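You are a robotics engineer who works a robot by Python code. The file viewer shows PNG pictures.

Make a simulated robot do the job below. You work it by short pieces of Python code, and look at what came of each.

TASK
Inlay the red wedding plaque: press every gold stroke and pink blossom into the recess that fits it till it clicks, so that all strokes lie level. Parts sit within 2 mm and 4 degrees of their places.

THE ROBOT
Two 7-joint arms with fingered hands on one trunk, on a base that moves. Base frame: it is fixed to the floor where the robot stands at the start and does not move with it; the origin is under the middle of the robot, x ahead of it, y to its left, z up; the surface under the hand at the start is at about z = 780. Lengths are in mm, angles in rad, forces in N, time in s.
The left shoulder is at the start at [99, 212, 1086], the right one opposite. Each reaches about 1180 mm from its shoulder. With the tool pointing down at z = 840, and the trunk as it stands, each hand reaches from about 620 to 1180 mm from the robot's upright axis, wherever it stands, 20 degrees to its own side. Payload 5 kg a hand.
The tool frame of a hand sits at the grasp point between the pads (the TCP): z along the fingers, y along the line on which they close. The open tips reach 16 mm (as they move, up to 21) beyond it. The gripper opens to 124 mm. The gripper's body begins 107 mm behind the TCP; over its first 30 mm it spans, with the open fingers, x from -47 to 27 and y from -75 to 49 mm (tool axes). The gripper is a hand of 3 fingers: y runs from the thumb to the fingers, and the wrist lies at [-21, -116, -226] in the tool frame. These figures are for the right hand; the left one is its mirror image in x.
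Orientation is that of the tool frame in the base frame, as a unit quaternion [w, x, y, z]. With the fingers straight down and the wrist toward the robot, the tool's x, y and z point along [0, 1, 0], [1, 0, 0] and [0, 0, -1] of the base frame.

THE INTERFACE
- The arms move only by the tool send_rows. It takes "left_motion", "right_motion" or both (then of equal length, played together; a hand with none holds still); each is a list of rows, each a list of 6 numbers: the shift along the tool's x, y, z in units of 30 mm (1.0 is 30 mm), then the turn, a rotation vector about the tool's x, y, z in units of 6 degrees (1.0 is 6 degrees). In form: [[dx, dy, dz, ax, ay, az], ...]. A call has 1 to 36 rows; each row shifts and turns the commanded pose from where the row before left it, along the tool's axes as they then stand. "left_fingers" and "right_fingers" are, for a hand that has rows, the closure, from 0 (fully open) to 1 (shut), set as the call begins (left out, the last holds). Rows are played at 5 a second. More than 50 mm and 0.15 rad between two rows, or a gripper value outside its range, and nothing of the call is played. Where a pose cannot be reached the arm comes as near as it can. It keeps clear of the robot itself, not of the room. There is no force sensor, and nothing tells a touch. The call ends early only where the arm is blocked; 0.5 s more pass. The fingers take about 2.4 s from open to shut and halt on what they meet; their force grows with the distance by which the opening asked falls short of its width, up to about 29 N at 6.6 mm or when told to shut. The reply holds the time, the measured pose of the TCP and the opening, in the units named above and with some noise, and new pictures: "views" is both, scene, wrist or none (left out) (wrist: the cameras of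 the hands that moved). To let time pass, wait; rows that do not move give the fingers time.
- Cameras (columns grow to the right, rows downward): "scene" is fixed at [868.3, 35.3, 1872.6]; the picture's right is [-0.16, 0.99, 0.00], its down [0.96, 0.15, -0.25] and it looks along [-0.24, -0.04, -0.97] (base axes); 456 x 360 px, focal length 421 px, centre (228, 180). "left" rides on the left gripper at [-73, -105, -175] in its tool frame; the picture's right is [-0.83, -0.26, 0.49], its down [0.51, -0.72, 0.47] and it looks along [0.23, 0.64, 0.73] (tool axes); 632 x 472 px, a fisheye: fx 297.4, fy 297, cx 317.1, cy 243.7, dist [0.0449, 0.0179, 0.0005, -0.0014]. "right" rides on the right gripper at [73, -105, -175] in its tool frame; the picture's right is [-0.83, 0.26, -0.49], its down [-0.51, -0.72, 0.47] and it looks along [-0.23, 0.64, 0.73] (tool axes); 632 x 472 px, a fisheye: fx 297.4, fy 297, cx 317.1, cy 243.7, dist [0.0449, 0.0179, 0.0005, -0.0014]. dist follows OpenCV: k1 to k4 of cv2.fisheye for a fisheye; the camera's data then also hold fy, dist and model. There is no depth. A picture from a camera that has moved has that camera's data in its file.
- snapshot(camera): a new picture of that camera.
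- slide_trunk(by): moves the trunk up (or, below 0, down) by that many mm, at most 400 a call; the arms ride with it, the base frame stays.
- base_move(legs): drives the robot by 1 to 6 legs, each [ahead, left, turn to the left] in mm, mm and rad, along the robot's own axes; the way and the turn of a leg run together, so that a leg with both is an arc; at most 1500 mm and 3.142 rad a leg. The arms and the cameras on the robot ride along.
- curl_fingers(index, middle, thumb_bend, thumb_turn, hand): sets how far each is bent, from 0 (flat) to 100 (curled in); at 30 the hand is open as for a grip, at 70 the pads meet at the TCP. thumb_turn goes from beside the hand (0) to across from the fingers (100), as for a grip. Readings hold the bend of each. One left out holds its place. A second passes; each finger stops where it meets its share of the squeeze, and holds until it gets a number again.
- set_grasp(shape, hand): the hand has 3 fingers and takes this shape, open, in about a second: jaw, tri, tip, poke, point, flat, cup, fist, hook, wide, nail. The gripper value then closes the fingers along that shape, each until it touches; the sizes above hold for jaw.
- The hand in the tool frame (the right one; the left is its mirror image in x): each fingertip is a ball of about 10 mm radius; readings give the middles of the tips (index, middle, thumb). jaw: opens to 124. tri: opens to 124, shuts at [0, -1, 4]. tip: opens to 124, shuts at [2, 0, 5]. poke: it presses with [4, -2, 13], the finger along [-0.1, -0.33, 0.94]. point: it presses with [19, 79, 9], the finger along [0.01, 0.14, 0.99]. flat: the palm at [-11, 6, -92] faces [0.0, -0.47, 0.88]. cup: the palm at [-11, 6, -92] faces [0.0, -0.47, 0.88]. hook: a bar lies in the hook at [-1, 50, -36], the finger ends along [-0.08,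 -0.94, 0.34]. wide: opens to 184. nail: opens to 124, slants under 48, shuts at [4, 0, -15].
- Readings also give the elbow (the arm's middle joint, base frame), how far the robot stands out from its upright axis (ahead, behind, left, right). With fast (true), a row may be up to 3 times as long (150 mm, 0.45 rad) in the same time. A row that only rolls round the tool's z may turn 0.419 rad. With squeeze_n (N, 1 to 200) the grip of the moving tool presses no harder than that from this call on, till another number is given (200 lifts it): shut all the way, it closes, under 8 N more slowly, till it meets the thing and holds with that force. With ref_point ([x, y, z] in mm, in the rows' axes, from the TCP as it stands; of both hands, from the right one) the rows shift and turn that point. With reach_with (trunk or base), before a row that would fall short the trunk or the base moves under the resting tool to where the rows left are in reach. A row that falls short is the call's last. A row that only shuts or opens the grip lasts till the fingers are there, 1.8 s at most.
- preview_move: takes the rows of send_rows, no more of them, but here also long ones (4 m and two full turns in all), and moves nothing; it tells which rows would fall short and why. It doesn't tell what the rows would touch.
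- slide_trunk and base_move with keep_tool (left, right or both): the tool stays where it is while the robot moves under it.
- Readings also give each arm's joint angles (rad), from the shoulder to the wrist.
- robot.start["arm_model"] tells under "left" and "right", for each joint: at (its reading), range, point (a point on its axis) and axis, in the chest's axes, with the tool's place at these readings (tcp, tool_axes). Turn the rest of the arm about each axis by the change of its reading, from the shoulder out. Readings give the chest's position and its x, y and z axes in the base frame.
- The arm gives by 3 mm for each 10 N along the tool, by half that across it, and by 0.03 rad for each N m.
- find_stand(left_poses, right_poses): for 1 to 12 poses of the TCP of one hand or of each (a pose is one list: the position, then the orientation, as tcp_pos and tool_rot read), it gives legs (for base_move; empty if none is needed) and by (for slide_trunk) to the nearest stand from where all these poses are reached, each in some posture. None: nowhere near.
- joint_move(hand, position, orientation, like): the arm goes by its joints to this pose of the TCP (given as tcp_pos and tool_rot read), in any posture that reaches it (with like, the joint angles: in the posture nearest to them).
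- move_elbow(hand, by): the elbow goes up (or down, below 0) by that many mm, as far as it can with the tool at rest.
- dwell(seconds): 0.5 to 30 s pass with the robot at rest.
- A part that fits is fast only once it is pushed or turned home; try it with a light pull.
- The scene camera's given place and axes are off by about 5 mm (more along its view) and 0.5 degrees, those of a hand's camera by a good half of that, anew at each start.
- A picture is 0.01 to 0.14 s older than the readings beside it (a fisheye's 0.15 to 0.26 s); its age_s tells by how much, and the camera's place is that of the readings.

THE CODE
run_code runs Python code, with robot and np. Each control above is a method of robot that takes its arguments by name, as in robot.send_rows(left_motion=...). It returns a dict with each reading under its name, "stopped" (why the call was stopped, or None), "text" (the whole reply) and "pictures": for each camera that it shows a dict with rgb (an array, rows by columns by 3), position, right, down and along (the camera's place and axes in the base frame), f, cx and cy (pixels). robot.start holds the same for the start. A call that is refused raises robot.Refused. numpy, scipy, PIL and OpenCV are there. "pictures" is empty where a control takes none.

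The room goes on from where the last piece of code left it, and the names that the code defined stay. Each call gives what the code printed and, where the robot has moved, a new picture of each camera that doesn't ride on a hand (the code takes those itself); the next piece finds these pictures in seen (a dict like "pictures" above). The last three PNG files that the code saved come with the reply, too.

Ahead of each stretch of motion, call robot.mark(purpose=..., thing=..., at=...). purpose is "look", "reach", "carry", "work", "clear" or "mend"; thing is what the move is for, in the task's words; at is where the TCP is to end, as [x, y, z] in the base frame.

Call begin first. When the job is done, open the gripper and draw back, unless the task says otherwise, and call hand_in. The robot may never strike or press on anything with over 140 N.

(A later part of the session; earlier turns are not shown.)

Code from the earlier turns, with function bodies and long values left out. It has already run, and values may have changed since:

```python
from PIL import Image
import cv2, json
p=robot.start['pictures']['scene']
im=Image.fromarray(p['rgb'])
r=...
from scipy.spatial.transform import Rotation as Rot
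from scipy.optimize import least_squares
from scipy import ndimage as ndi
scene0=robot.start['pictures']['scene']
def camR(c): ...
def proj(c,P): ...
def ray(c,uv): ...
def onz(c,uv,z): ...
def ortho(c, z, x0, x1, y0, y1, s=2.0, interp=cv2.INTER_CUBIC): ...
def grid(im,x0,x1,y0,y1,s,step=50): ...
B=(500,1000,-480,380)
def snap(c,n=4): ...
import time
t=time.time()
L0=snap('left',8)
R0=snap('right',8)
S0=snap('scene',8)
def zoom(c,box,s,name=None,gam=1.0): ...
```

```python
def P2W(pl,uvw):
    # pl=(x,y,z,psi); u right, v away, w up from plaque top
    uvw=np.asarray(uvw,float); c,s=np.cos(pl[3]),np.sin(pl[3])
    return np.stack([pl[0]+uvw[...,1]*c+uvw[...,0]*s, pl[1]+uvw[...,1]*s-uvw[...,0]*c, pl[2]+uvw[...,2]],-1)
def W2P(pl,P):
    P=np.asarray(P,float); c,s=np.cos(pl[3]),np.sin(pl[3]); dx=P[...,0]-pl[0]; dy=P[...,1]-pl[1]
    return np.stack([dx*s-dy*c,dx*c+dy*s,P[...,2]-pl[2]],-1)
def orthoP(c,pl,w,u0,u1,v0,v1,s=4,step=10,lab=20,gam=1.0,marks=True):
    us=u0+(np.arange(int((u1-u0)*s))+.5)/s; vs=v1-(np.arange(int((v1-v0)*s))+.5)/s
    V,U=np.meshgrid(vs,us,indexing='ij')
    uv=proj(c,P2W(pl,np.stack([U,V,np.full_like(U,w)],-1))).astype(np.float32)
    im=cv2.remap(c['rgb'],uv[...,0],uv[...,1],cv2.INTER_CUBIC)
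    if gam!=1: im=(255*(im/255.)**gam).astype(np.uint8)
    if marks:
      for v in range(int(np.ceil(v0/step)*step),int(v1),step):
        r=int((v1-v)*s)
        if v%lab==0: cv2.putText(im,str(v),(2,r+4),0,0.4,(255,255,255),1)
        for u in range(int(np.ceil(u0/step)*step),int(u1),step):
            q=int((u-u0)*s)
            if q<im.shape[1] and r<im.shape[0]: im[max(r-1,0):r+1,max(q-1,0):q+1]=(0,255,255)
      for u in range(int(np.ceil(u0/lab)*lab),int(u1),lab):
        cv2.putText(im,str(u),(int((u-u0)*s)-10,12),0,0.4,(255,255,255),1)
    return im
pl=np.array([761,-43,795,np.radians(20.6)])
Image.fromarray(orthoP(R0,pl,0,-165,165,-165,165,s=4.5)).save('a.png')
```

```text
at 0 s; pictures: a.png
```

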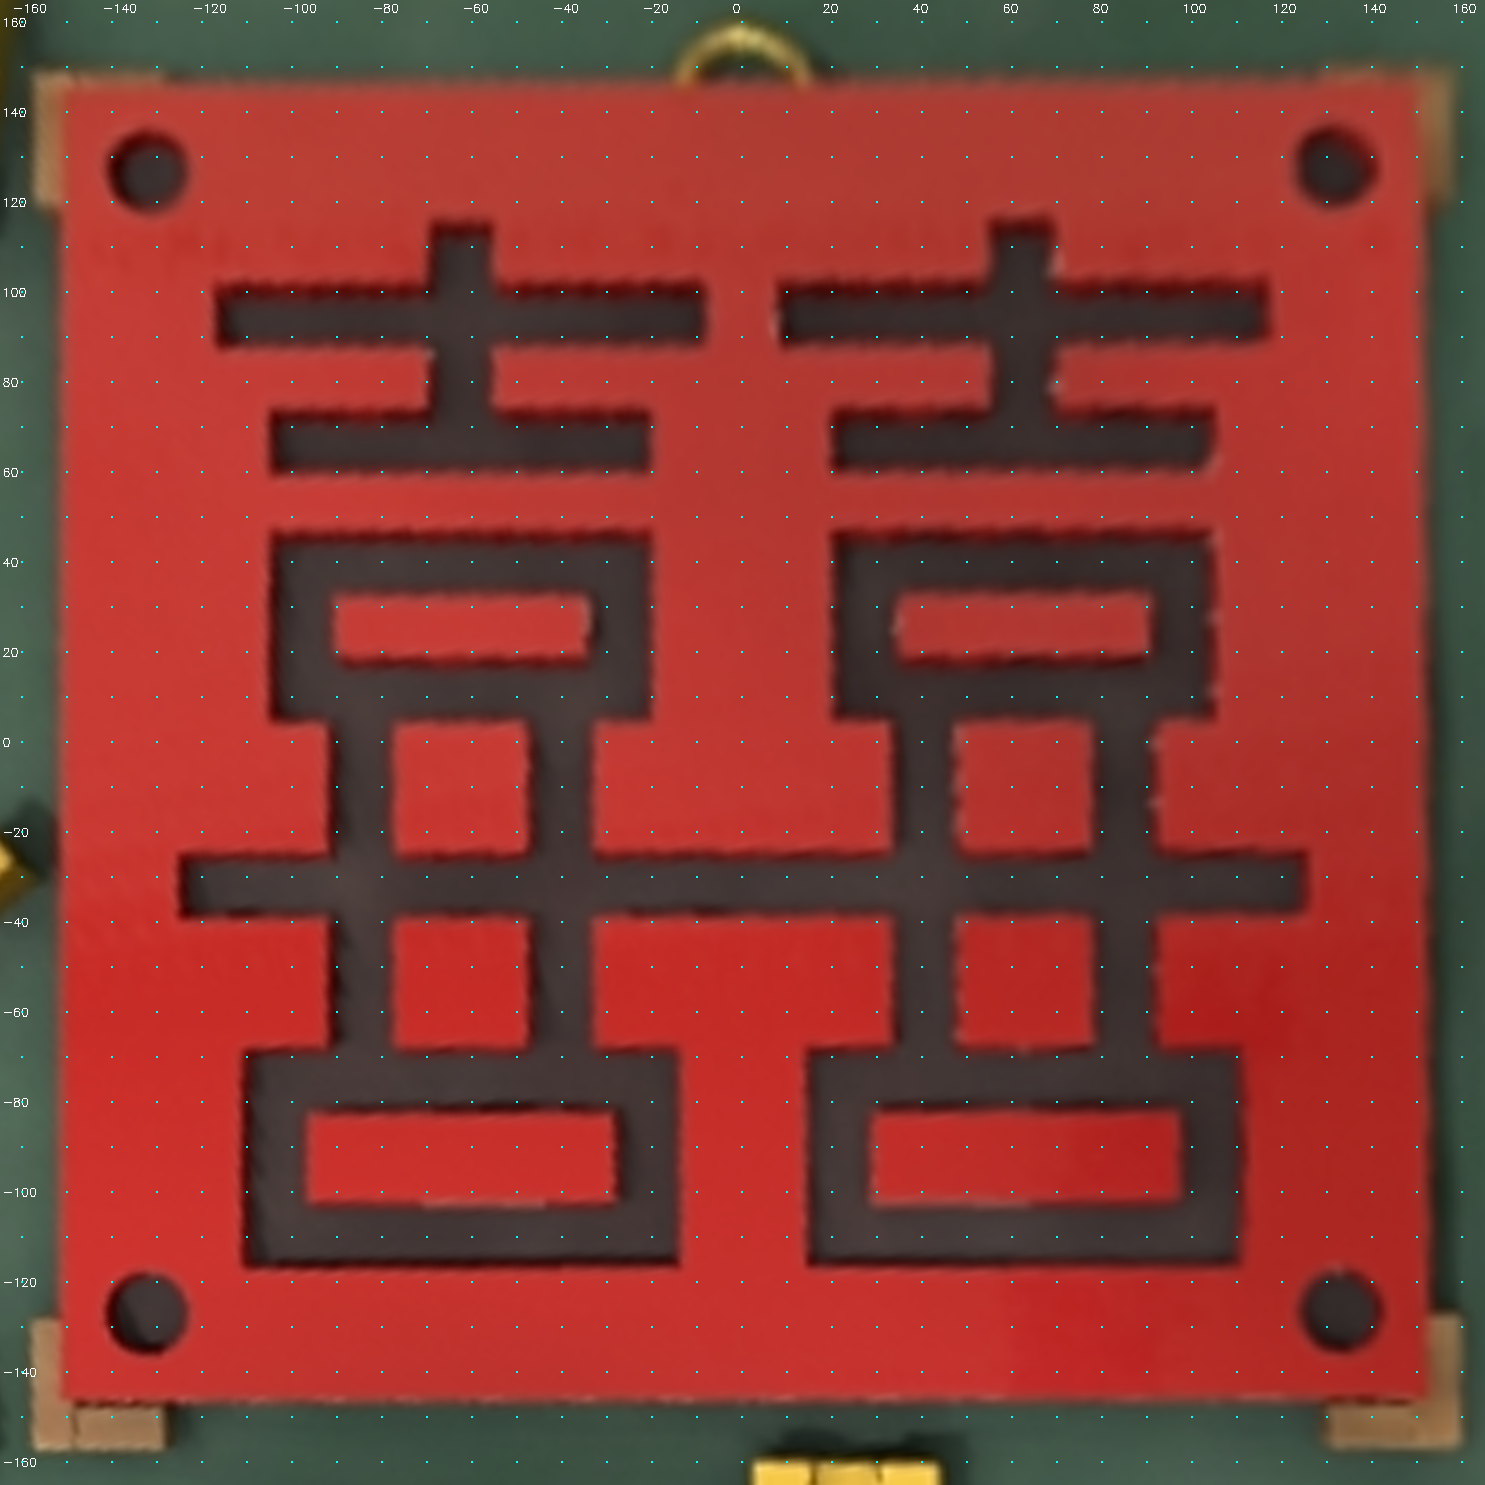

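```python
import os
print(os.cpu_count())
LAY=dict(PU=152,PV=146,hu=132.5,hv=127,hr=9,cu=62.5,W=14,v1=95,l1=109,vt=116,v2=67,l2=85,v3=26,h3=42,l3=85,du=21.75,v4=-31.5,l4=250,v5=-92,h5=48,l5=96.5)
def rects(L):
    W=L['W']; R=[]
    for s in (-1,1):
        c=s*L['cu']
        R.append((c-W/2,c+W/2,L['v2'],L['vt']))
        R.append((c-L['l1']/2,c+L['l1']/2,L['v1']-W/2,L['v1']+W/2))
        R.append((c-L['l2']/2,c+L['l2']/2,L['v2']-W/2,L['v2']+W/2))
        for v,h,l in ((L['v3'],L['h3'],L['l3']),(L['v5'],L['h5'],L['l5'])):
            R+= [(c-l/2,c+l/2,v+h/2-W,v+h/2),(c-l/2,c+l/2,v-h/2,v-h/2+W),(c-l/2,c-l/2+W,v-h/2,v+h/2),(c+l/2-W,c+l/2,v-h/2,v+h/2)]
        for d in (-1,1):
            R.append((c+d*L['du']-W/2,c+d*L['du']+W/2,L['v5']+L['h5']/2-W/2,L['v3']-L['h3']/2+W/2))
    R.append((-L['l4']/2,L['l4']/2,L['v4']-W/2,L['v4']+W/2))
    return np.array(R)
def inrec(R,u,v,m=0):
    u=np.asarray(u)[...,None]; v=np.asarray(v)[...,None]
    return ((u>R[:,0]-m)&(u<R[:,1]+m)&(v>R[:,2]-m)&(v<R[:,3]+m)).any(-1)
def make_samples(L,step=2.5):
    R=rects(L); S=[]
    for i,r in enumerate(R):
        for side in range(4):
            ln=(r[3]-r[2]) if side<2 else (r[1]-r[0])
            n=max(int(ln/step),2)
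            for t in (np.arange(n)+.5)/n:
                if side<2: p=np.array([r[side],r[2]+t*ln]); nn=np.array([-1. if side==0 else 1.,0])
                else: p=np.array([r[0]+t*ln,r[side]]); nn=np.array([0,-1. if side==2 else 1.])
                tt=np.array([nn[1],nn[0]])
                ok=all((not inrec(R,*(p+nn*1+k*tt))) and inrec(R,*(p-nn*1+k*tt)) for k in (-2.5,0,2.5))
                if ok: S.append((i,side,t))
    return np.array(S)
SAM=make_samples(LAY)
def plaque_pts(L):
    # points on the rim of the red top, normal pointing into red
    R=rects(L); i=SAM[:,0].astype(int); sd=SAM[:,1].astype(int); t=SAM[:,2]; r=R[i]
    u=np.where(sd<2,r[np.arange(len(r)),sd],r[:,0]+t*(r[:,1]-r[:,0])); v=np.where(sd<2,r[:,2]+t*(r[:,3]-r[:,2]),r[np.arange(len(r)),sd])
    N=np.array([[-1,0],[1,0],[0,-1],[0,1.]])[sd]
    P=[np.stack([u,v],1)]; NN=[N]; K=[np.zeros(len(u))]
    a=np.arange(16)*np.pi/8; cs=np.stack([np.cos(a),np.sin(a)],1)
    for su in (-1,1):
        for sv in (-1,1):
            P.append(np.array([su*L['hu'],sv*L['hv']])+L['hr']*cs); NN.append(cs); K.append(np.ones(16))
    t=np.linspace(-.78,.78,40)
    for s in (-1,1):
        P.append(np.stack([np.full(40,s*L['PU']),t*L['PV']],1)); NN.append(np.tile([-s,0.],(40,1))); K.append(np.full(40,2))
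        P.append(np.stack([t*L['PU'],np.full(40,s*L['PV'])],1)); NN.append(np.tile([0,-s*1.],(40,1))); K.append(np.full(40,2))
    P=np.concatenate(P); NN=np.concatenate(NN)
    return np.c_[P,np.zeros(len(P))],np.c_[NN,np.zeros(len(P))],np.concatenate(K)
def adj(c,d):
    # d: shift (3, camera axes), turn (3, camera axes)
    q=dict(c); R=camR(c); q['position']=np.asarray(c['position'])+np.asarray(d[:3])@R
    R2=Rot.from_rotvec(d[3:6]).as_matrix().T@R
    q['right'],q['down'],q['along']=R2
    return q
def rgbf(c): return c['rgbf'] if 'rgbf' in c else c['rgb'].astype(np.float32)
def samp(img,uv):
    return cv2.remap(img,uv[...,0].astype(np.float32),uv[...,1].astype(np.float32),cv2.INTER_CUBIC,borderMode=cv2.BORDER_CONSTANT,borderValue=0)
def img_normals(c,P,N,T):
    p=proj(c,P); t=proj(c,P+0.3*T)-p; t/=np.linalg.norm(t,axis=1,keepdims=True)+1e-12
    n=np.stack([t[:,1],-t[:,0]],1); dn=np.sum((proj(c,P+0.3*N)-p)*n,1)/0.3
    return p,n*np.sign(dn)[:,None],np.abs(dn)
def find_edges(img,p,n,rng,thr):
    s=np.arange(-rng-1,rng+1.01,0.25)
    t=np.stack([-n[:,1],n[:,0]],1)
    pr=sum(samp(img,p[:,None]+s[None,:,None]*n[:,None]+k*t[:,None]) for k in (-.7,0,.7))/3
    g=ndi.gaussian_filter1d(pr,2.0,axis=1,order=1,mode='nearest')*4
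    gi=g[:,4:-4]; k=np.argmax(gi,1)+4; a=np.arange(len(p))
    y0,y1,y2=g[a,k-1],g[a,k],g[a,k+1]; d=0.5*(y0-y2)/(y0-2*y1+y2-1e-9)
    ok=(y1>thr)&(y1>=y0)&(y1>=y2)
    off=s[k]+np.clip(d,-1,1)*0.25
    return p+off[:,None]*n,ok,y1
def red_edges(c,pl,L,rng=3,mask=None):
    P,N,K=plaque_pts(L); Pw=P2W(pl,P); Nw=P2W(pl,P+N)-Pw; T=np.cross(Nw,[0,0,1.])
    p,n,sc=img_normals(c,Pw,Nw,T)
    im=rgbf(c); e,ok,g=find_edges(np.ascontiguousarray(im[...,0]),p,n,rng,14)
    a=samp(im,(e+2.0*n)[:,None])[:,0]; b=samp(im,(e-2.5*n)[:,None])[:,0]
    ok&=(a[:,0]>1.9*a[:,1])&(a[:,0]>110)&(a[:,0]>1.9*a[:,2])&(b[:,0]<0.72*a[:,0])&(b[:,1]<120)
    h,w=im.shape[:2]; ok&=(e[:,0]>4)&(e[:,0]<w-5)&(e[:,1]>4)&(e[:,1]<h-5)
    if mask is not None: ok&=mask
    return e,n,ok
keys=list(LAY)
views=[R0,L0,S0]
# coarse start offsets
x=np.r_[pl,[LAY[k] for k in keys],np.zeros(18)]
nk=len(keys)
def unpack(x): return x[:4],dict(zip(keys,x[4:4+nk])),x[4+nk:].reshape(3,6)
x[4+nk+12:4+nk+15]=camR(S0)@np.array([5,8,0.])
x[4+nk+6:4+nk+9]=camR(L0)@np.array([0,3,0.])
for it,rng in enumerate([3,3,2,2,1.5]):
    pl_,L_,D=unpack(x)
    E=[red_edges(adj(v,d),pl_,L_,rng) for v,d in zip(views,D)]
    def res(x):
        pl_,L_,D=unpack(x); P=P2W(pl_,plaque_pts(L_)[0]); r=[]
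        for v,d,(e,n,ok) in zip(views,D,E):
            r.append(np.sum((proj(adj(v,d),P[ok])-e[ok])*n[ok],1)/0.4)
        r.append((D/np.array([[1.7]*3+[.003]*3]*2+[[3,3,6]+[.005]*3])).ravel())
        r.append([pl_[2]*0+0])
        return np.concatenate(r)
    s=least_squares(res,x,loss='soft_l1',x_scale=np.r_[1,1,1,.01,np.ones(nk),np.tile([1,1,1,.003,.003,.003],3)]); x=s.x
    print([e[2].sum() for e in E],np.std(s.fun)*.4)
pl,LAY1,D0=unpack(x)
np.set_printoptions(precision=2,suppress=True,linewidth=160)
print(pl,np.degrees(pl[3])); print({k:round(v,2) for k,v in LAY1.items()}); print(D0[:,:3],np.degrees(D0[:,3:]))
```

```text
2
[np.int64(1499), np.int64(1488), np.int64(1494)] 0.17621864148911554
[np.int64(1499), np.int64(1495), np.int64(1499)] 0.18032517019144856
[np.int64(1499), np.int64(1495), np.int64(1499)] 0.1788245259078186
[np.int64(1499), np.int64(1495), np.int64(1499)] 0.1787678089714405
[np.int64(1499), np.int64(1492), np.int64(1499)] 0.17055018876443062
[759.52 -42.08 801.54   0.36] 20.617110677624076
{'PU': np.float64(151.06), 'PV': np.float64(146.35), 'hu': np.float64(131.48), 'hv': np.float64(126.65), 'hr': np.float64(8.76), 'cu': np.float64(62.17), 'W': np.float64(14.04), 'v1': np.float64(94.44), 'l1': np.float64(108.35), 'vt': np.float64(115.14), 'v2': np.float64(66.34), 'l2': np.float64(84.39), 'v3': np.float64(25.13), 'h3': np.float64(42.13), 'l3': np.float64(84.41), 'du': np.float64(22.09), 'v4': np.float64(-32.16), 'l4': np.float64(249.05), 'v5': np.float64(-92.54), 'h5': np.float64(48.37), 'l5': np.float64(96.28)}
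[[ 0.93  2.55 -4.48]
 [-0.1  -0.43  2.27]
 [ 3.54  3.88 -0.53]] [[ 0.39  0.03  0.38]
 [-0.02 -0.05 -0.18]
 [-0.08  0.34 -0.02]]
at 0 s; pictures: none, as the robot has not moved
```

```python
R0a,L0a,S0a=[adj(v,d) for v,d in zip(views,D0)]
Image.fromarray(orthoP(L0a,pl,0,-390,-140,-200,200,s=4,gam=.8)).save('a.png')
Image.fromarray(np.hstack([orthoP(S0a,pl,0,140,390,-200,200,s=3.5,gam=.8),orthoP(R0a,pl,0,140,390,-200,200,s=3.5,gam=.8)])).save('b.png')
Image.fromarray(np.vstack([np.hstack([orthoP(c,pl,0,-10,60,-195,-140,s=10,gam=.8,lab=10) for c in (R0a,L0a)]),np.hstack([orthoP(c,pl,0,-200,-130,100,200,s=10,gam=.8,lab=10) for c in (R0a,L0a)])])).save('c.png')
```

```text
at 0 s; pictures: a.png, b.png, c.png
```

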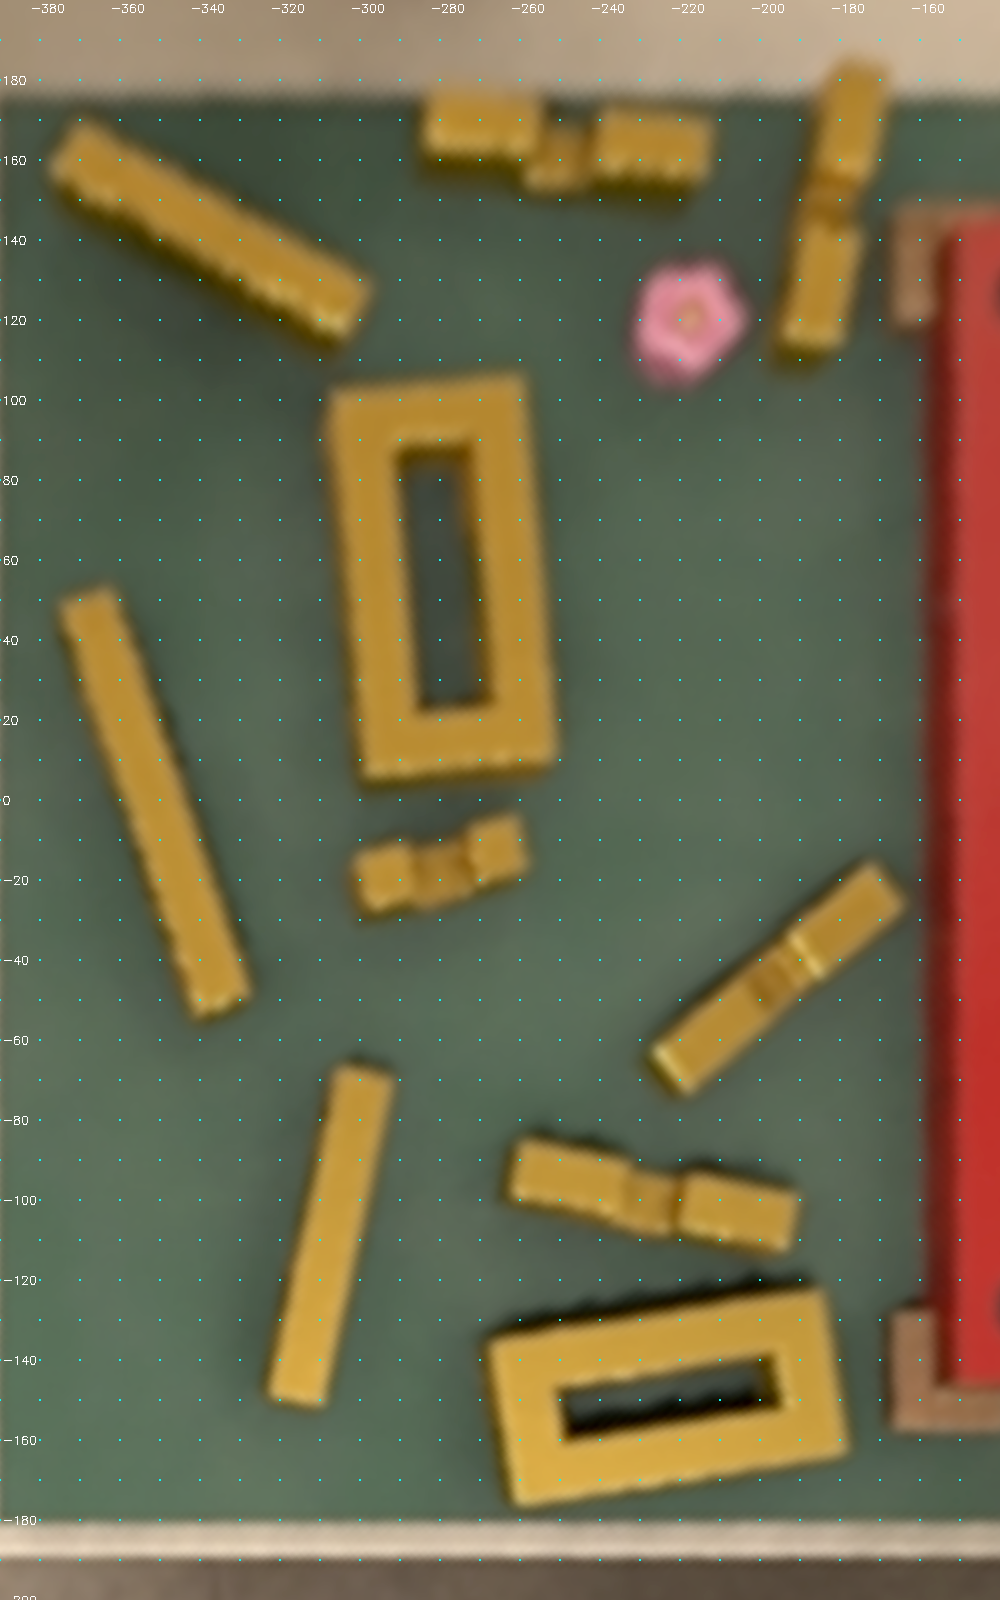

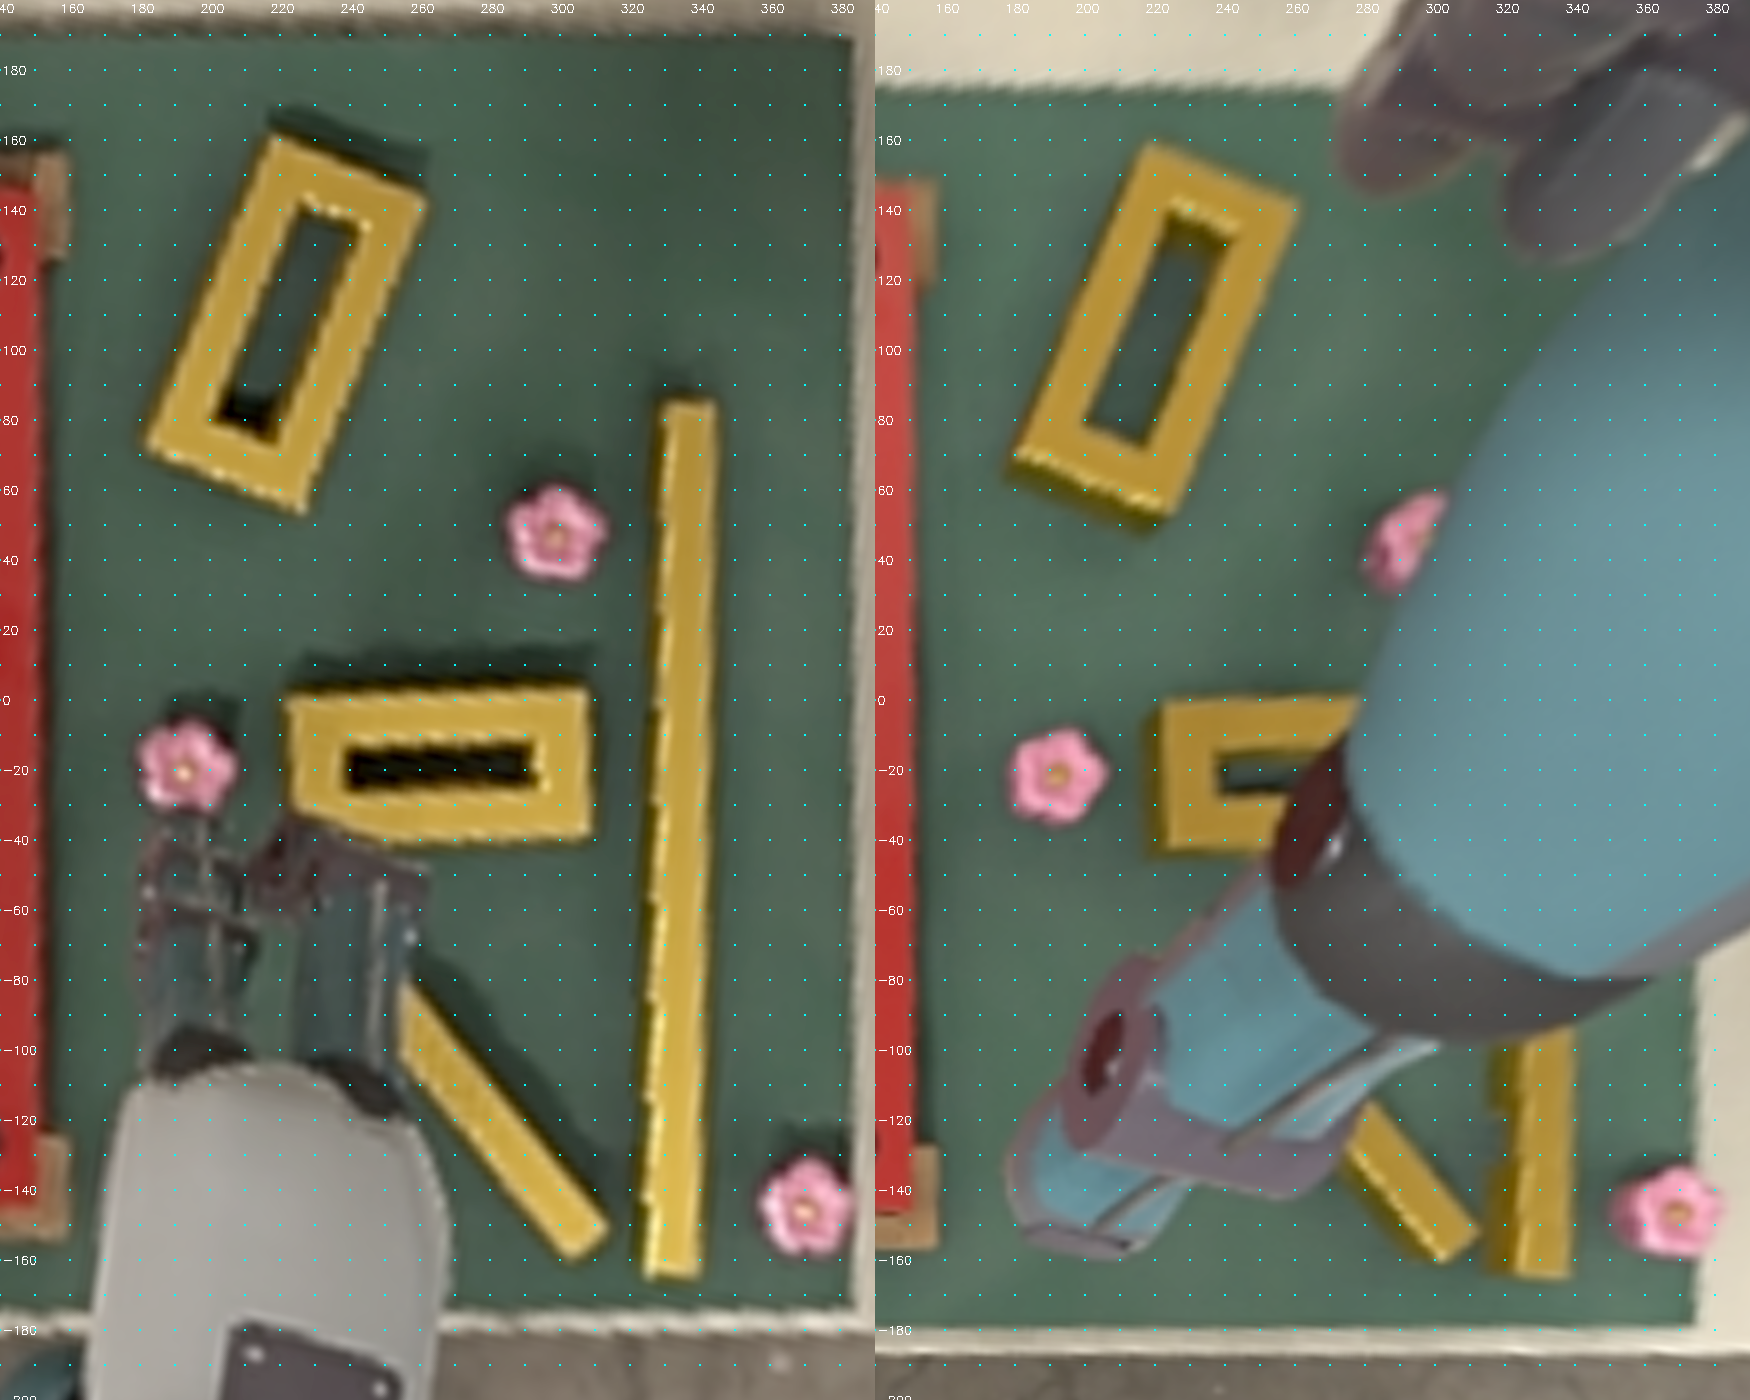

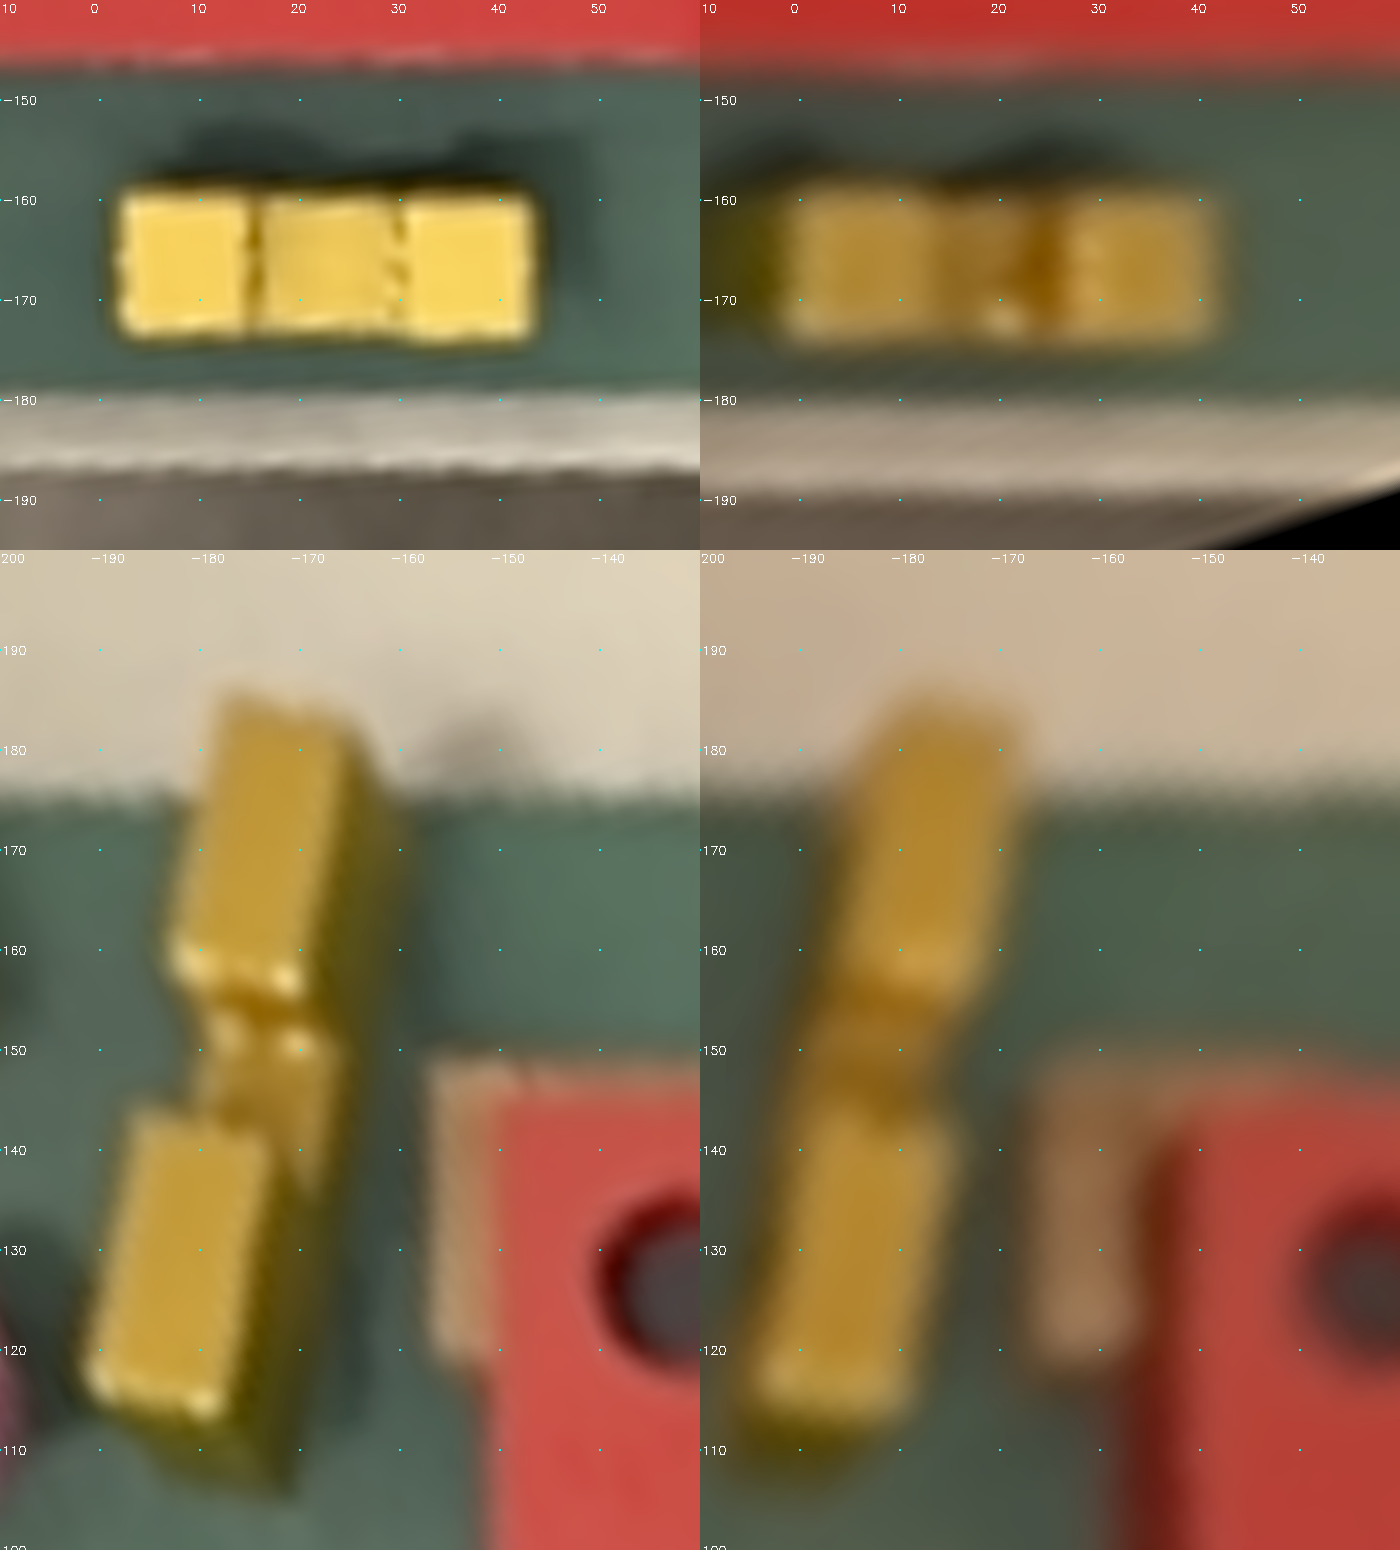

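```python
def lin(c):
    if 'lin' not in c: c['lin']=(255*(rgbf(c)/255.)**2.2).astype(np.float32)
    return c['lin']
DIM={'V':(72,14),'S':(41,14),'H1':(108,14),'H2':(84,14),'LB':(248,14),'FS':(84,42),'FL':(96,48)}
def top_edges(kind,l=None,w=None,step=2.0,notch=14.6):
    # rim points of the top faces in the part frame (x along), normal pointing into the gold
    L,Wd=DIM[kind]; l=L if l is None else l; w=Wd if w is None else w
    P=[];N=[]
    def rect(x0,x1,y0,y1,nx,ny,sg=1,m=2.0):
        for t in np.linspace(0,1,nx):
            x=x0+m+t*(x1-x0-2*m); P.extend([(x,y0),(x,y1)]); N.extend([(0,sg),(0,-sg)])
        for t in np.linspace(0,1,ny):
            y=y0+m+t*(y1-y0-2*m); P.extend([(x0,y),(x1,y)]); N.extend([(sg,0),(-sg,0)])
    if kind in 'VS':
        n=max(int((L-14)/2/step),3); rect(-l/2,-notch/2,-w/2,w/2,n,6); rect(notch/2,l/2,-w/2,w/2,n,6)
    else:
        rect(-l/2,l/2,-w/2,w/2,int(L/step),max(int(Wd/step),6))
        if kind[0]=='F':
            t=14+(w-Wd); rect(-l/2+t,l/2-t,-w/2+t,w/2-t,int((L-28)/step),max(int((Wd-28)/step),4),-1)
    P=np.array(P,float);N=np.array(N,float)
    return np.c_[P,np.zeros(len(P))],np.c_[N,np.zeros(len(P))]
def place2(q,P):
    c,s=np.cos(q[2]),np.sin(q[2]); return np.stack([q[0]+c*P[:,0]-s*P[:,1],q[1]+s*P[:,0]+c*P[:,1],P[:,2]+q[3]],1)
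def isgold(a): return (a[:,0]>110)&(a[:,1]>0.6*a[:,0])&(a[:,2]<0.62*a[:,1])&(a[:,0]>=0.98*a[:,1])
def gold_edges(c,Pw,Nw,rng,T=None):
    if T is None: T=np.cross(Nw,[0,0,1.])
    p,n,sc=img_normals(c,Pw,Nw,T)
    e,ok,g=find_edges(np.ascontiguousarray(lin(c)[...,0]),p,n,rng,8)
    a=samp(rgbf(c),(e+2.2*n)[:,None])[:,0]
    h,w=c['rgb'].shape[:2]; ok&=isgold(a)&(e[:,0]>4)&(e[:,0]<w-5)&(e[:,1]>4)&(e[:,1]<h-5)
    return e,n,ok
def fit_part(kind,q,cams,pl,free=(0,1,2,3),rngs=(3,2,1.5),sz=False):
    q=np.array(list(q)+[0,0],float)[:6]; free=list(free)+([4,5] if sz else [])
    def pts(q):
        P,N=top_edges(kind,DIM[kind][0]+q[4],DIM[kind][1]+q[5]); Pw=P2W(pl,place2(q,P)); return Pw,P2W(pl,place2(q,P+N))-Pw
    for rng in rngs:
        Pw,Nw=pts(q); E=[gold_edges(c,Pw,Nw,rng) for c in cams]
        def res(y):
            qq=q.copy(); qq[free]=y; Pw=pts(qq)[0]
            return np.concatenate([np.sum((proj(c,Pw[ok])-e[ok])*n[ok],1)/.3 for c,(e,n,ok) in zip(cams,E)]+[(y-q[free])*.05])
        s=least_squares(res,q[free],loss='cauchy'); q[free]=s.x
    return q,[int(e[2].sum()) for e in E],np.median(np.abs(s.fun))*.3
parts={'H2a':('H2',-339,143,-30),'Va':('V',-248,166,-5),'Vb':('V',-181,149,78),'FL1':('FL',-279,56,94),'H1a':('H1',-351,-1,108),'Sa':('S',-280,-16,14),'Vc':('V',-195,-44,41),'Vd':('V',-226,-99,-11),'H2b':('H2',-307,-109,79),'FS1':('FS',-223,-149,8),'Sb':('S',22,-166,0),'FL2':('FL',221,106,69),'FS2':('FS',265,-19,2),'LB':('LB',333,-40,89),'H1b':('H1',272,-115,-48)}
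PQ={}
for k,(kind,u,v,a) in parts.items():
    q,n,r=fit_part(kind,(u,v,np.radians(a),-3),[R0a,L0a,S0a],pl,sz=True); PQ[k]=q
    print(k,q[:2],round(np.degrees(q[2]),1),q[3:],n,round(r,2))
def tri(obs):
    A=np.zeros((3,3));b=np.zeros(3)
    for c,uv in obs:
        d=ray(c,np.array(uv,float)); M=np.eye(3)-np.outer(d,d); A+=M; b+=M@c['position']
    X=np.linalg.solve(A,b); return X,[np.round(proj(c,X)-uv,1) for c,uv in obs]
print('shelf corner L',[ (W2P(pl,X),r) for X,r in [tri([(L0a,(331,182)),(S0a,(1418/4,(690+480)/4))])]])
print('shelf corner R',[ (W2P(pl,X),r) for X,r in [tri([(L0a,(500,14)),(S0a,(281/4,(938+480)/4)),(R0a,(375,178))])]])
print('mat corners',[ (W2P(pl,X),r) for X,r in [tri([(L0a,(338.5,265.5)),(S0a,(1472/4-.4,(643+480)/4-.4))]),tri([(L0a,(481,400)),(S0a,(1320/4-.4,(98+480)/4-.4))]),tri([(R0a,(382.5,419.5)),(S0a,(171/4-.4,(324+480)/4-.4))])]])
```

```text
H2a [-336.97  144.45] -29.3 [-2.59 -0.28 -0.13] [0, 98, 98] 0.07
Va [-247.3   168.59] -7.4 [-2.74 -1.55 -0.24] [72, 70, 79] 0.13
Vb [-179.45  151.26] 79.3 [-2.61 -0.71 -0.81] [69, 67, 80] 0.08
FL1 [-278.43   57.08] 95.2 [-2.49 -0.02 -0.5 ] [26, 232, 232] 0.06
H1a [-351.22    0.6 ] 108.8 [-2.01 -0.38 -0.63] [0, 122, 122] 0.07
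Sa [-279.16  -14.99] 14.1 [-2.5  -0.18 -0.67] [0, 48, 45] 0.06
Vc [-194.18  -43.85] 40.7 [-2.92 -0.59 -0.67] [40, 80, 80] 0.08
Vd [-225.17  -98.36] -11.3 [-3.68 -1.54 -0.42] [0, 80, 66] 0.07
H2b [-307.05 -108.95] 77.8 [-1.57 -0.32 -1.09] [0, 98, 25] 0.04
FS1 [-222.25 -149.47] 9.0 [-1.57 -0.66 -0.75] [0, 196, 0] 0.06
Sb [  22.5 -166.8] -0.8 [-2.96 -0.33 -0.73] [48, 48, 45] 0.11
FL2 [222.45 107.44] 67.7 [-2.82  0.07 -0.63] [232, 227, 232] 0.09
FS2 [266.44 -19.49] 1.5 [-2.61  0.03 -0.52] [99, 196, 185] 0.08
LB [335.48 -40.23] 88.8 [-2.83  1.16  0.38] [76, 192, 262] 0.11
H1b [ 275.08 -114.83] -50.6 [-3.18 -0.25  0.07] [54, 62, 91] 0.08
shelf corner L [(array([-298.45,  198.11,  147.11]), [array([-2.5,  0.7]), array([-2.1, -0.6])])]
shelf corner R [(array([302.22, 200.19, 146.32]), [array([0.5, 0.2]), array([-0.7,  0. ]), array([-0.8, -0.9])])]
mat corners [(array([-390.24,  189.91,  -20.81]), [array([-0.6,  0.2]), array([-0.5, -0.1])]), (array([-390.24, -179.4 ,  -17.23]), [array([-0.6, -0. ]), array([-0.3, -0.2])]), (array([ 390.66, -179.89,  -19.33]), [array([-0.1, -0.1]), array([-0.1, -0.1])])]
at 0 s; pictures: none, as the robot has not moved
```

```python
AM=robot.start['arm_model']
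def fk(hand,q,full=False):
    m=AM[hand]; R=np.eye(3); t=np.zeros(3); pts=[];axs=[]
    for i in range(7):
        a=np.array(m['axis'][i]); a/=np.linalg.norm(a); p=np.array(m['point'][i])
        pts.append(R@p+t); axs.append(R@a)
        Ri=Rot.from_rotvec(a*(q[i]-m['at'][i])).as_matrix()
        t=t+R@(p-Ri@p); R=R@Ri
    P=R@np.array(m['tcp'])+t; T=R@np.array(m['tool_axes']).T
    return (P,T,np.array(pts),np.array(axs)) if full else (P,T)
def ik(hand,P,T,q0,iters=60,null=0.15):
    rg=np.array(AM[hand]['range']); q=np.array(q0,float); mid=rg.mean(1); half=(rg[:,1]-rg[:,0])/2
    for i in range(iters):
        p,R,pts,ax=fk(hand,q,True)
        e=np.r_[(P-p)/300,Rot.from_matrix(T@R.T).as_rotvec()]
        J=np.vstack([np.cross(ax,p-pts).T/300,ax.T])
        Ji=J.T@np.linalg.inv(J@J.T+1e-3*np.eye(6)); z=(q-mid)/half
        dq=Ji@e-(null if i<iters-8 else 0)*(np.eye(7)-Ji@J)@(z**5/half)*3
        dq*=min(1,.4/np.abs(dq).max()); q=np.clip(q+dq,rg[:,0],rg[:,1])
    p,R=fk(hand,q); err=np.linalg.norm(P-p)+300*np.linalg.norm(Rot.from_matrix(T@R.T).as_rotvec())
    return q,err,np.min(np.minimum(q-rg[:,0],rg[:,1]-q))
def Rz(a): return Rot.from_rotvec([0,0,a]).as_matrix()
RD=np.array([[0,1,0],[1,0,0],[0,0,-1.]]).T
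def toolR(yaw_deg): return Rz(pl[3]+np.radians(yaw_deg))@RD
CH=np.array(robot.start['chest position'])-np.array([2,-1,0]); CA=np.array(robot.start['chest axes']).T
def reach(hand,uvw,yaw,base,dz=0):
    Rb=Rz(base[2]); c=Rb@CH+np.array([base[0],base[1],dz]); A=Rb@CA
    P=A.T@(P2W(pl,uvw)-c); T=A.T@toolR(yaw)
    return ik(hand,P,T,AM[hand]['at'])
jobs={'left':[('Va',-247,169,-7),('Vb',-180,135,-101),('Vc',-194,-44,41),('Vd',-225,-98,-11),('Sa',-279,-15,-76),('FL1',-278,57,-85),('FS1',-222,-149,9),('FS1e',-222,-149,-81),('H2a',-337,144,-29),('H2b',-307,-109,-102),('H2be',-307,-109,-12),('H1a',-351,0,-71),('pVl',-84,-32,-90),('pVr',84,-32,-90),('pS',-62,94,0),('pHr',62,66,-90),('pF',-62,-92,0),('pB',-131,127,0)],
'right':[('Sb',22,-167,90),('FL2',222,107,68),('FS2',266,-19,2),('LB',335,-40,89),('H1b',275,-115,-51),('H1be',275,-115,39),('B4',368,-146,0),('pF',62,-92,0),('pS',62,94,0),('pLB',0,-32,0),('pB',131,127,0)]}
bases={'here':(2,-1,0)}
for nm,u,v,h in [('sq',0,-800,0),('sqL',-60,-850,0)]:
    b=P2W(pl,[u,v,0]); bases[nm]=(b[0],b[1],pl[3]+h)
for hand in jobs:
    for nm,u,v,yaw in jobs[hand]:
        print(hand,nm,[(k,'%.0f/%.2f'%reach(hand,[u,v,5],yaw,b)[1:]) for k,b in bases.items()])
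```

```text
left Va [('here', '0/0.57'), ('sq', '0/0.78'), ('sqL', '0/0.80')]
left Vb [('here', '0/0.68'), ('sq', '0/0.41'), ('sqL', '20/0.37')]
left Vc [('here', '0/0.20'), ('sq', '0/0.31'), ('sqL', '0/0.33')]
left Vd [('here', '0/0.07'), ('sq', '0/0.36'), ('sqL', '0/0.49')]
left Sa [('here', '0/0.40'), ('sq', '0/0.67'), ('sqL', '0/0.68')]
left FL1 [('here', '0/0.64'), ('sq', '0/0.56'), ('sqL', '0/0.56')]
left FS1 [('here', '0/0.02'), ('sq', '0/0.21'), ('sqL', '0/0.34')]
left FS1e [('here', '0/0.13'), ('sq', '0/0.56'), ('sqL', '0/0.67')]
left H2a [('here', '0/0.59'), ('sq', '0/0.81'), ('sqL', '0/0.82')]
left H2b [('here', '0/0.29'), ('sq', '0/0.53'), ('sqL', '0/0.54')]
left H2be [('here', '32/0.00'), ('sq', '0/0.38'), ('sqL', '0/0.47')]
left H1a [('here', '0/0.40'), ('sq', '0/0.65'), ('sqL', '0/0.66')]
left pVl [('here', '0/0.59'), ('sq', '0/0.69'), ('sqL', '0/0.69')]
left pVr [('here', '0/0.79'), ('sq', '0/0.75'), ('sqL', '0/0.66')]
left pS [('here', '0/0.44'), ('sq', '0/0.63'), ('sqL', '0/0.66')]
left pHr [('here', '0/0.79'), ('sq', '0/0.69'), ('sqL', '0/0.51')]
left pF [('here', '0/0.33'), ('sq', '0/0.40'), ('sqL', '0/0.52')]
left pB [('here', '0/0.46'), ('sq', '0/0.68'), ('sqL', '0/0.70')]
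right Sb [('here', '357/0.00'), ('sq', '208/0.00'), ('sqL', '268/0.00')]
right FL2 [('here', '599/0.00'), ('sq', '337/0.00'), ('sqL', '440/0.00')]
right FS2 [('here', '0/0.20'), ('sq', '0/0.57'), ('sqL', '0/0.65')]
right LB [('here', '748/0.00'), ('sq', '439/0.00'), ('sqL', '517/0.00')]
right H1b [('here', '0/0.49'), ('sq', '0/0.28'), ('sqL', '0/0.35')]
right H1be [('here', '253/0.00'), ('sq', '0/0.00'), ('sqL', '75/0.00')]
right B4 [('here', '0/0.00'), ('sq', '0/0.30'), ('sqL', '0/0.49')]
right pF [('here', '0/0.36'), ('sq', '0/0.40'), ('sqL', '0/0.50')]
right pS [('here', '0/0.63'), ('sq', '0/0.67'), ('sqL', '0/0.73')]
right pLB [('here', '0/0.47'), ('sq', '0/0.60'), ('sqL', '0/0.62')]
right pB [('here', '0/0.44'), ('sq', '0/0.71'), ('sqL', '0/0.71')]
at 0 s; pictures: none, as the robot has not moved
```

```python
def sweep(hand,uv,base,q0,dz=0):
    Rb=Rz(base[2]); c=Rb@CH+np.array([base[0],base[1],dz]); A=Rb@CA
    P=A.T@(P2W(pl,[uv[0],uv[1],5])-c); out={}
    qs,e,m=ik(hand,P,A.T@toolR(-10),q0)
    for sg in (1,-1):
        q=qs
        for y in range(0,sg*166,sg*15):
            q,e,m=ik(hand,P,A.T@toolR(y),q,iters=30); out[y]=m if e<2 else -1
    return ' '.join('%3d'%(out[y]*10) if out[y]>=0 else '  .' for y in sorted(out))
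qR=np.array(AM['right']['at']); qR2=qR+np.array([0,0,0,0,np.pi,-2*qR[5],np.pi]); print(qR2)
print(' '*22,' '.join('%3d'%(y/10*10) for y in range(-165,166,15)))
for bn in ('here','sq'):
  for uv in [(22,-167),(222,107),(335,-40),(275,-115),(62,66),(84,-32)]:
    print('%5s R1 %12s'%(bn,uv),sweep('right',uv,bases[bn],qR))
    print('%5s R2 %12s'%(bn,uv),sweep('right',uv,bases[bn],qR2))
  for uv in [(22,-167),(-222,-149),(-307,-109),(-247,169),(-62,66),(84,-32)]:
    print('%5s L  %12s'%(bn,uv),sweep('left',uv,bases[bn],AM['left']['at']))
```

```text
[ 1.97  0.83 -0.87  2.04  1.06 -1.78  0.95]
                       -165 -150 -135 -120 -105 -90 -75 -60 -45 -30 -15   0  15  30  45  60  75  90 105 120 135 150 165
 here R1   (22, -167)   2   2   2   2   2   2   2   2   1   1   1   1   1   2   .   .   .   .   .   .   .   .   .
 here R2   (22, -167)   .   .   .   .   0   1   1   2   1   1   1   1   1   2   3   4   4   5   5   4   3   2   2
 here R1   (222, 107)   .   0   1   2   2   3   4   5   6   6   6   2   .   .   .   .   .   .   .   .   .   .   .
 here R2   (222, 107)   .   0   1   1   2   2   3   4   5   6   8   8   9   8   7   5   4   2   .   .   .   .   .
 here R1   (335, -40)   0   1   1   2   2   3   4   5   6   6   4   0   .   .   .   .   .   .   .   .   .   .   .
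 here R2   (335, -40)   0   1   1   1   2   2   3   4   6   7   8   8   9   8   7   5   4   3   1   0   0   .   .
 here R1  (275, -115)   1   1   1   1   2   2   3   4   4   4   5   2   .   .   .   .   .   .   .   .   .   .   .
 here R2  (275, -115)   .   .   1   1   1   1   2   3   4   4   5   5   6   7   8   6   5   4   3   2   1   0   0
 here R1     (62, 66)   0   1   1   2   2   3   3   4   5   6   6   6   2   .   .   .   .   .   .   .   .   .   .
 here R2     (62, 66)   .   .   1   1   2   2   2   3   4   5   6   7   8   9   8   7   6   4   3   2   1   0   0
 here R1    (84, -32)   1   1   1   2   2   2   3   3   4   4   4   5   3   .   .   .   .   .   .   .   .   .   .
 here R2    (84, -32)   .   .   .   1   2   2   2   3   3   4   4   5   5   6   7   7   6   5   4   3   2   1   1
 here L    (22, -167)   5   6   7   6   5   4   4   3   3   3   3   3   2   2   1   .   .   .   .   .   .   .   .
 here L  (-222, -149)   4   4   3   3   2   1   1   0   .   .   .   .   0   1   0   .   .   .   .   .   .   .   .
 here L  (-307, -109)   4   4   4   3   3   2   1   0   0   .   .   .   .   0   1   0   .   .   .   .   .   .   .
 here L   (-247, 169)   1   2   3   5   6   7   8   8   7   7   6   5   4   3   2   2   1   1   1   .   .   .   .
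 here L     (-62, 66)   2   4   5   6   7   8   7   7   6   6   5   4   3   2   2   2   2   0   .   .   .   .   .
 here L     (84, -32)   3   5   6   7   7   8   7   7   7   6   4   3   3   2   2   1   1   .   .   .   .   .   .
   sq R1   (22, -167)   2   2   2   2   2   2   2   2   3   3   2   2   2   2   3   1   .   .   .   .   .   .   .
   sq R2   (22, -167)   .   .   .   .   .   .   1   2   2   2   2   2   2   2   3   3   4   5   6   6   5   4   3
   sq R1   (222, 107)   .   .   0   1   1   2   3   4   5   6   6   7   4   0   .   .   .   .   .   .   .   .   .
   sq R2   (222, 107)   .   .   0   1   1   2   2   3   3   5   6   7   8   9   9   8   6   5   3   2   0   .   .
   sq R1   (335, -40)   1   1   1   1   1   1   2   3   4   5   5   5   4   0   .   .   .   .   .   .   .   .   .
   sq R2   (335, -40)   .   .   .   1   1   1   1   2   3   4   5   5   5   6   7   8   7   5   4   3   2   1   0
   sq R1  (275, -115)   1   1   1   1   1   1   1   2   3   3   2   3   3   2   .   .   .   .   .   .   .   .   .
   sq R2  (275, -115)   .   .   .   .   0   1   1   1   2   3   2   3   3   4   4   5   6   6   5   4   3   2   1
   sq R1     (62, 66)   0   0   0   1   1   2   2   3   4   5   6   6   7   4   0   .   .   .   .   .   .   .   .
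   sq R2     (62, 66)   .   .   .   1   1   1   2   2   3   4   5   6   8   8   9   8   7   6   5   3   2   1   0
   sq R1    (84, -32)   1   1   1   1   2   2   2   3   3   4   5   5   5   5   1   .   .   .   .   .   .   .   .
   sq R2    (84, -32)   .   .   .   .   0   2   2   2   2   3   4   5   5   5   6   7   8   7   6   4   3   2   1
   sq L    (22, -167)   3   4   5   6   6   5   4   3   3   2   2   2   3   2   2   2   0   .   .   .   .   .   .
   sq L  (-222, -149)   2   3   3   4   6   6   5   4   3   2   2   2   2   2   2   1   1   1   .   .   .   .   .
   sq L  (-307, -109)   1   2   3   4   5   6   7   6   5   4   3   3   3   3   2   1   1   1   1   .   .   .   .
   sq L   (-247, 169)   .   .   .   .   .   4   5   7   8   8   8   7   6   5   4   3   2   2   1   0   .   .   .
   sq L     (-62, 66)   0   1   2   3   5   6   7   8   9   8   7   6   5   4   3   2   2   1   1   1   .   .   .
   sq L     (84, -32)   2   3   4   5   6   7   8   8   7   6   6   5   4   3   2   2   2   1   0   .   .   .   .
at 0 s; pictures: none, as the robot has not moved
```

```python
plan={'left':[('Va',-269,171,-7),('Vb',-175,172,-101),('Vc',-210,-58,-139),('Vd',-247,-94,-11),('Sa',-279,-15,-76),('FL1',-278,57,-85),('FS1',-222,-149,9),('H2a',-337,144,-119),('H2b',-307,-109,-12),('H1a',-351,0,-71),('pVl',-84,-32,-90),('pVr',84,-32,-90),('pS',-62,94,0),('pHr',62,66,-90),('pF',-62,-92,0),('pB',-131,127,0)],
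'right':[('Sb',22,-167,89),('FL2',222,107,68),('FS2',266,-19,2),('LB',335,-40,89),('H1b',275,-115,-51),('B4',368,-146,20),('pF',62,-92,0),('pS',62,94,0),('pLB',0,-32,0),('pB',131,127,0)]}
Q0={'left':np.array(AM['left']['at']),'right':qR2}
def reach2(hand,uvw,yaw,base,dz=0):
    Rb=Rz(base[2]); c=Rb@CH+np.array([base[0],base[1],dz]); A=Rb@CA
    P=A.T@(P2W(pl,uvw)-c)
    q=ik(hand,P,A.T@toolR(yaw/2),Q0[hand],iters=14)[0]
    return ik(hand,P,A.T@toolR(yaw),q,iters=30)
t=time.time()
cands=[('here',bases['here'],0),('here-80',bases['here'],-80),('back100',(-98,-1,0),0),('back130',(-128,-1,0),0)]
for u,v,h in [(-150,-800,-10),(-100,-800,-5),(-200,-800,-10),(-150,-830,-10)]:
    b=P2W(pl,[u,v,0]); cands.append(((u,v,h),(b[0],b[1],pl[3]+np.radians(h)),0))
for nm,b,dz in cands:
    o=[]
    for hand in plan:
        for k,u,v,yaw in plan[hand]:
            q,e,m=reach2(hand,[u,v,5],yaw,b,dz); o.append((round(m if e<2 else -e/100,2),hand[0]+k))
    print(nm,np.round(b,2),[(float(a),b) for a,b in sorted(o)[:6]])
print(time.time()-t)
```

```text
here [ 2 -1  0] [(-0.31, 'lH2b'), (0.02, 'lFS1'), (0.05, 'lVd'), (0.28, 'lpF'), (0.29, 'rLB'), (0.36, 'rpF')]
here-80 [ 2 -1  0] [(-0.37, 'lH2b'), (0.01, 'lFS1'), (0.04, 'lVd'), (0.23, 'rLB'), (0.3, 'lpF'), (0.35, 'rpF')]
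back100 [-98  -1   0] [(-0.5, 'rFL2'), (-0.17, 'rLB'), (0.2, 'lH2b'), (0.22, 'lFS1'), (0.29, 'lVd'), (0.32, 'lpF')]
back130 [-128   -1    0] [(-0.91, 'rFL2'), (-0.52, 'rLB'), (0.23, 'lFS1'), (0.27, 'lH2b'), (0.32, 'lH2a'), (0.33, 'lpF')]
(-150, -800, -10) [ -42.07 -183.38    0.19] [(0.16, 'lFS1'), (0.21, 'lH2a'), (0.24, 'lH2b'), (0.28, 'lVd'), (0.3, 'rH1b'), (0.35, 'lVc')]
(-100, -800, -5) [ -24.46 -230.18    0.27] [(0.15, 'lH2a'), (0.18, 'lFS1'), (0.25, 'rH1b'), (0.29, 'lH2b'), (0.32, 'lVd'), (0.33, 'lVc')]
(-200, -800, -10) [ -59.67 -136.58    0.19] [(0.2, 'lFS1'), (0.24, 'lH2a'), (0.24, 'lH2b'), (0.3, 'lVd'), (0.35, 'rH1b'), (0.36, 'lpF')]
(-150, -830, -10) [ -70.14 -193.94    0.19] [(0.14, 'lH2a'), (0.23, 'lFS1'), (0.32, 'lH2b'), (0.32, 'rH1b'), (0.33, 'lVc'), (0.36, 'lVb')]
10.528560876846313
at 0 s; pictures: none, as the robot has not moved
```

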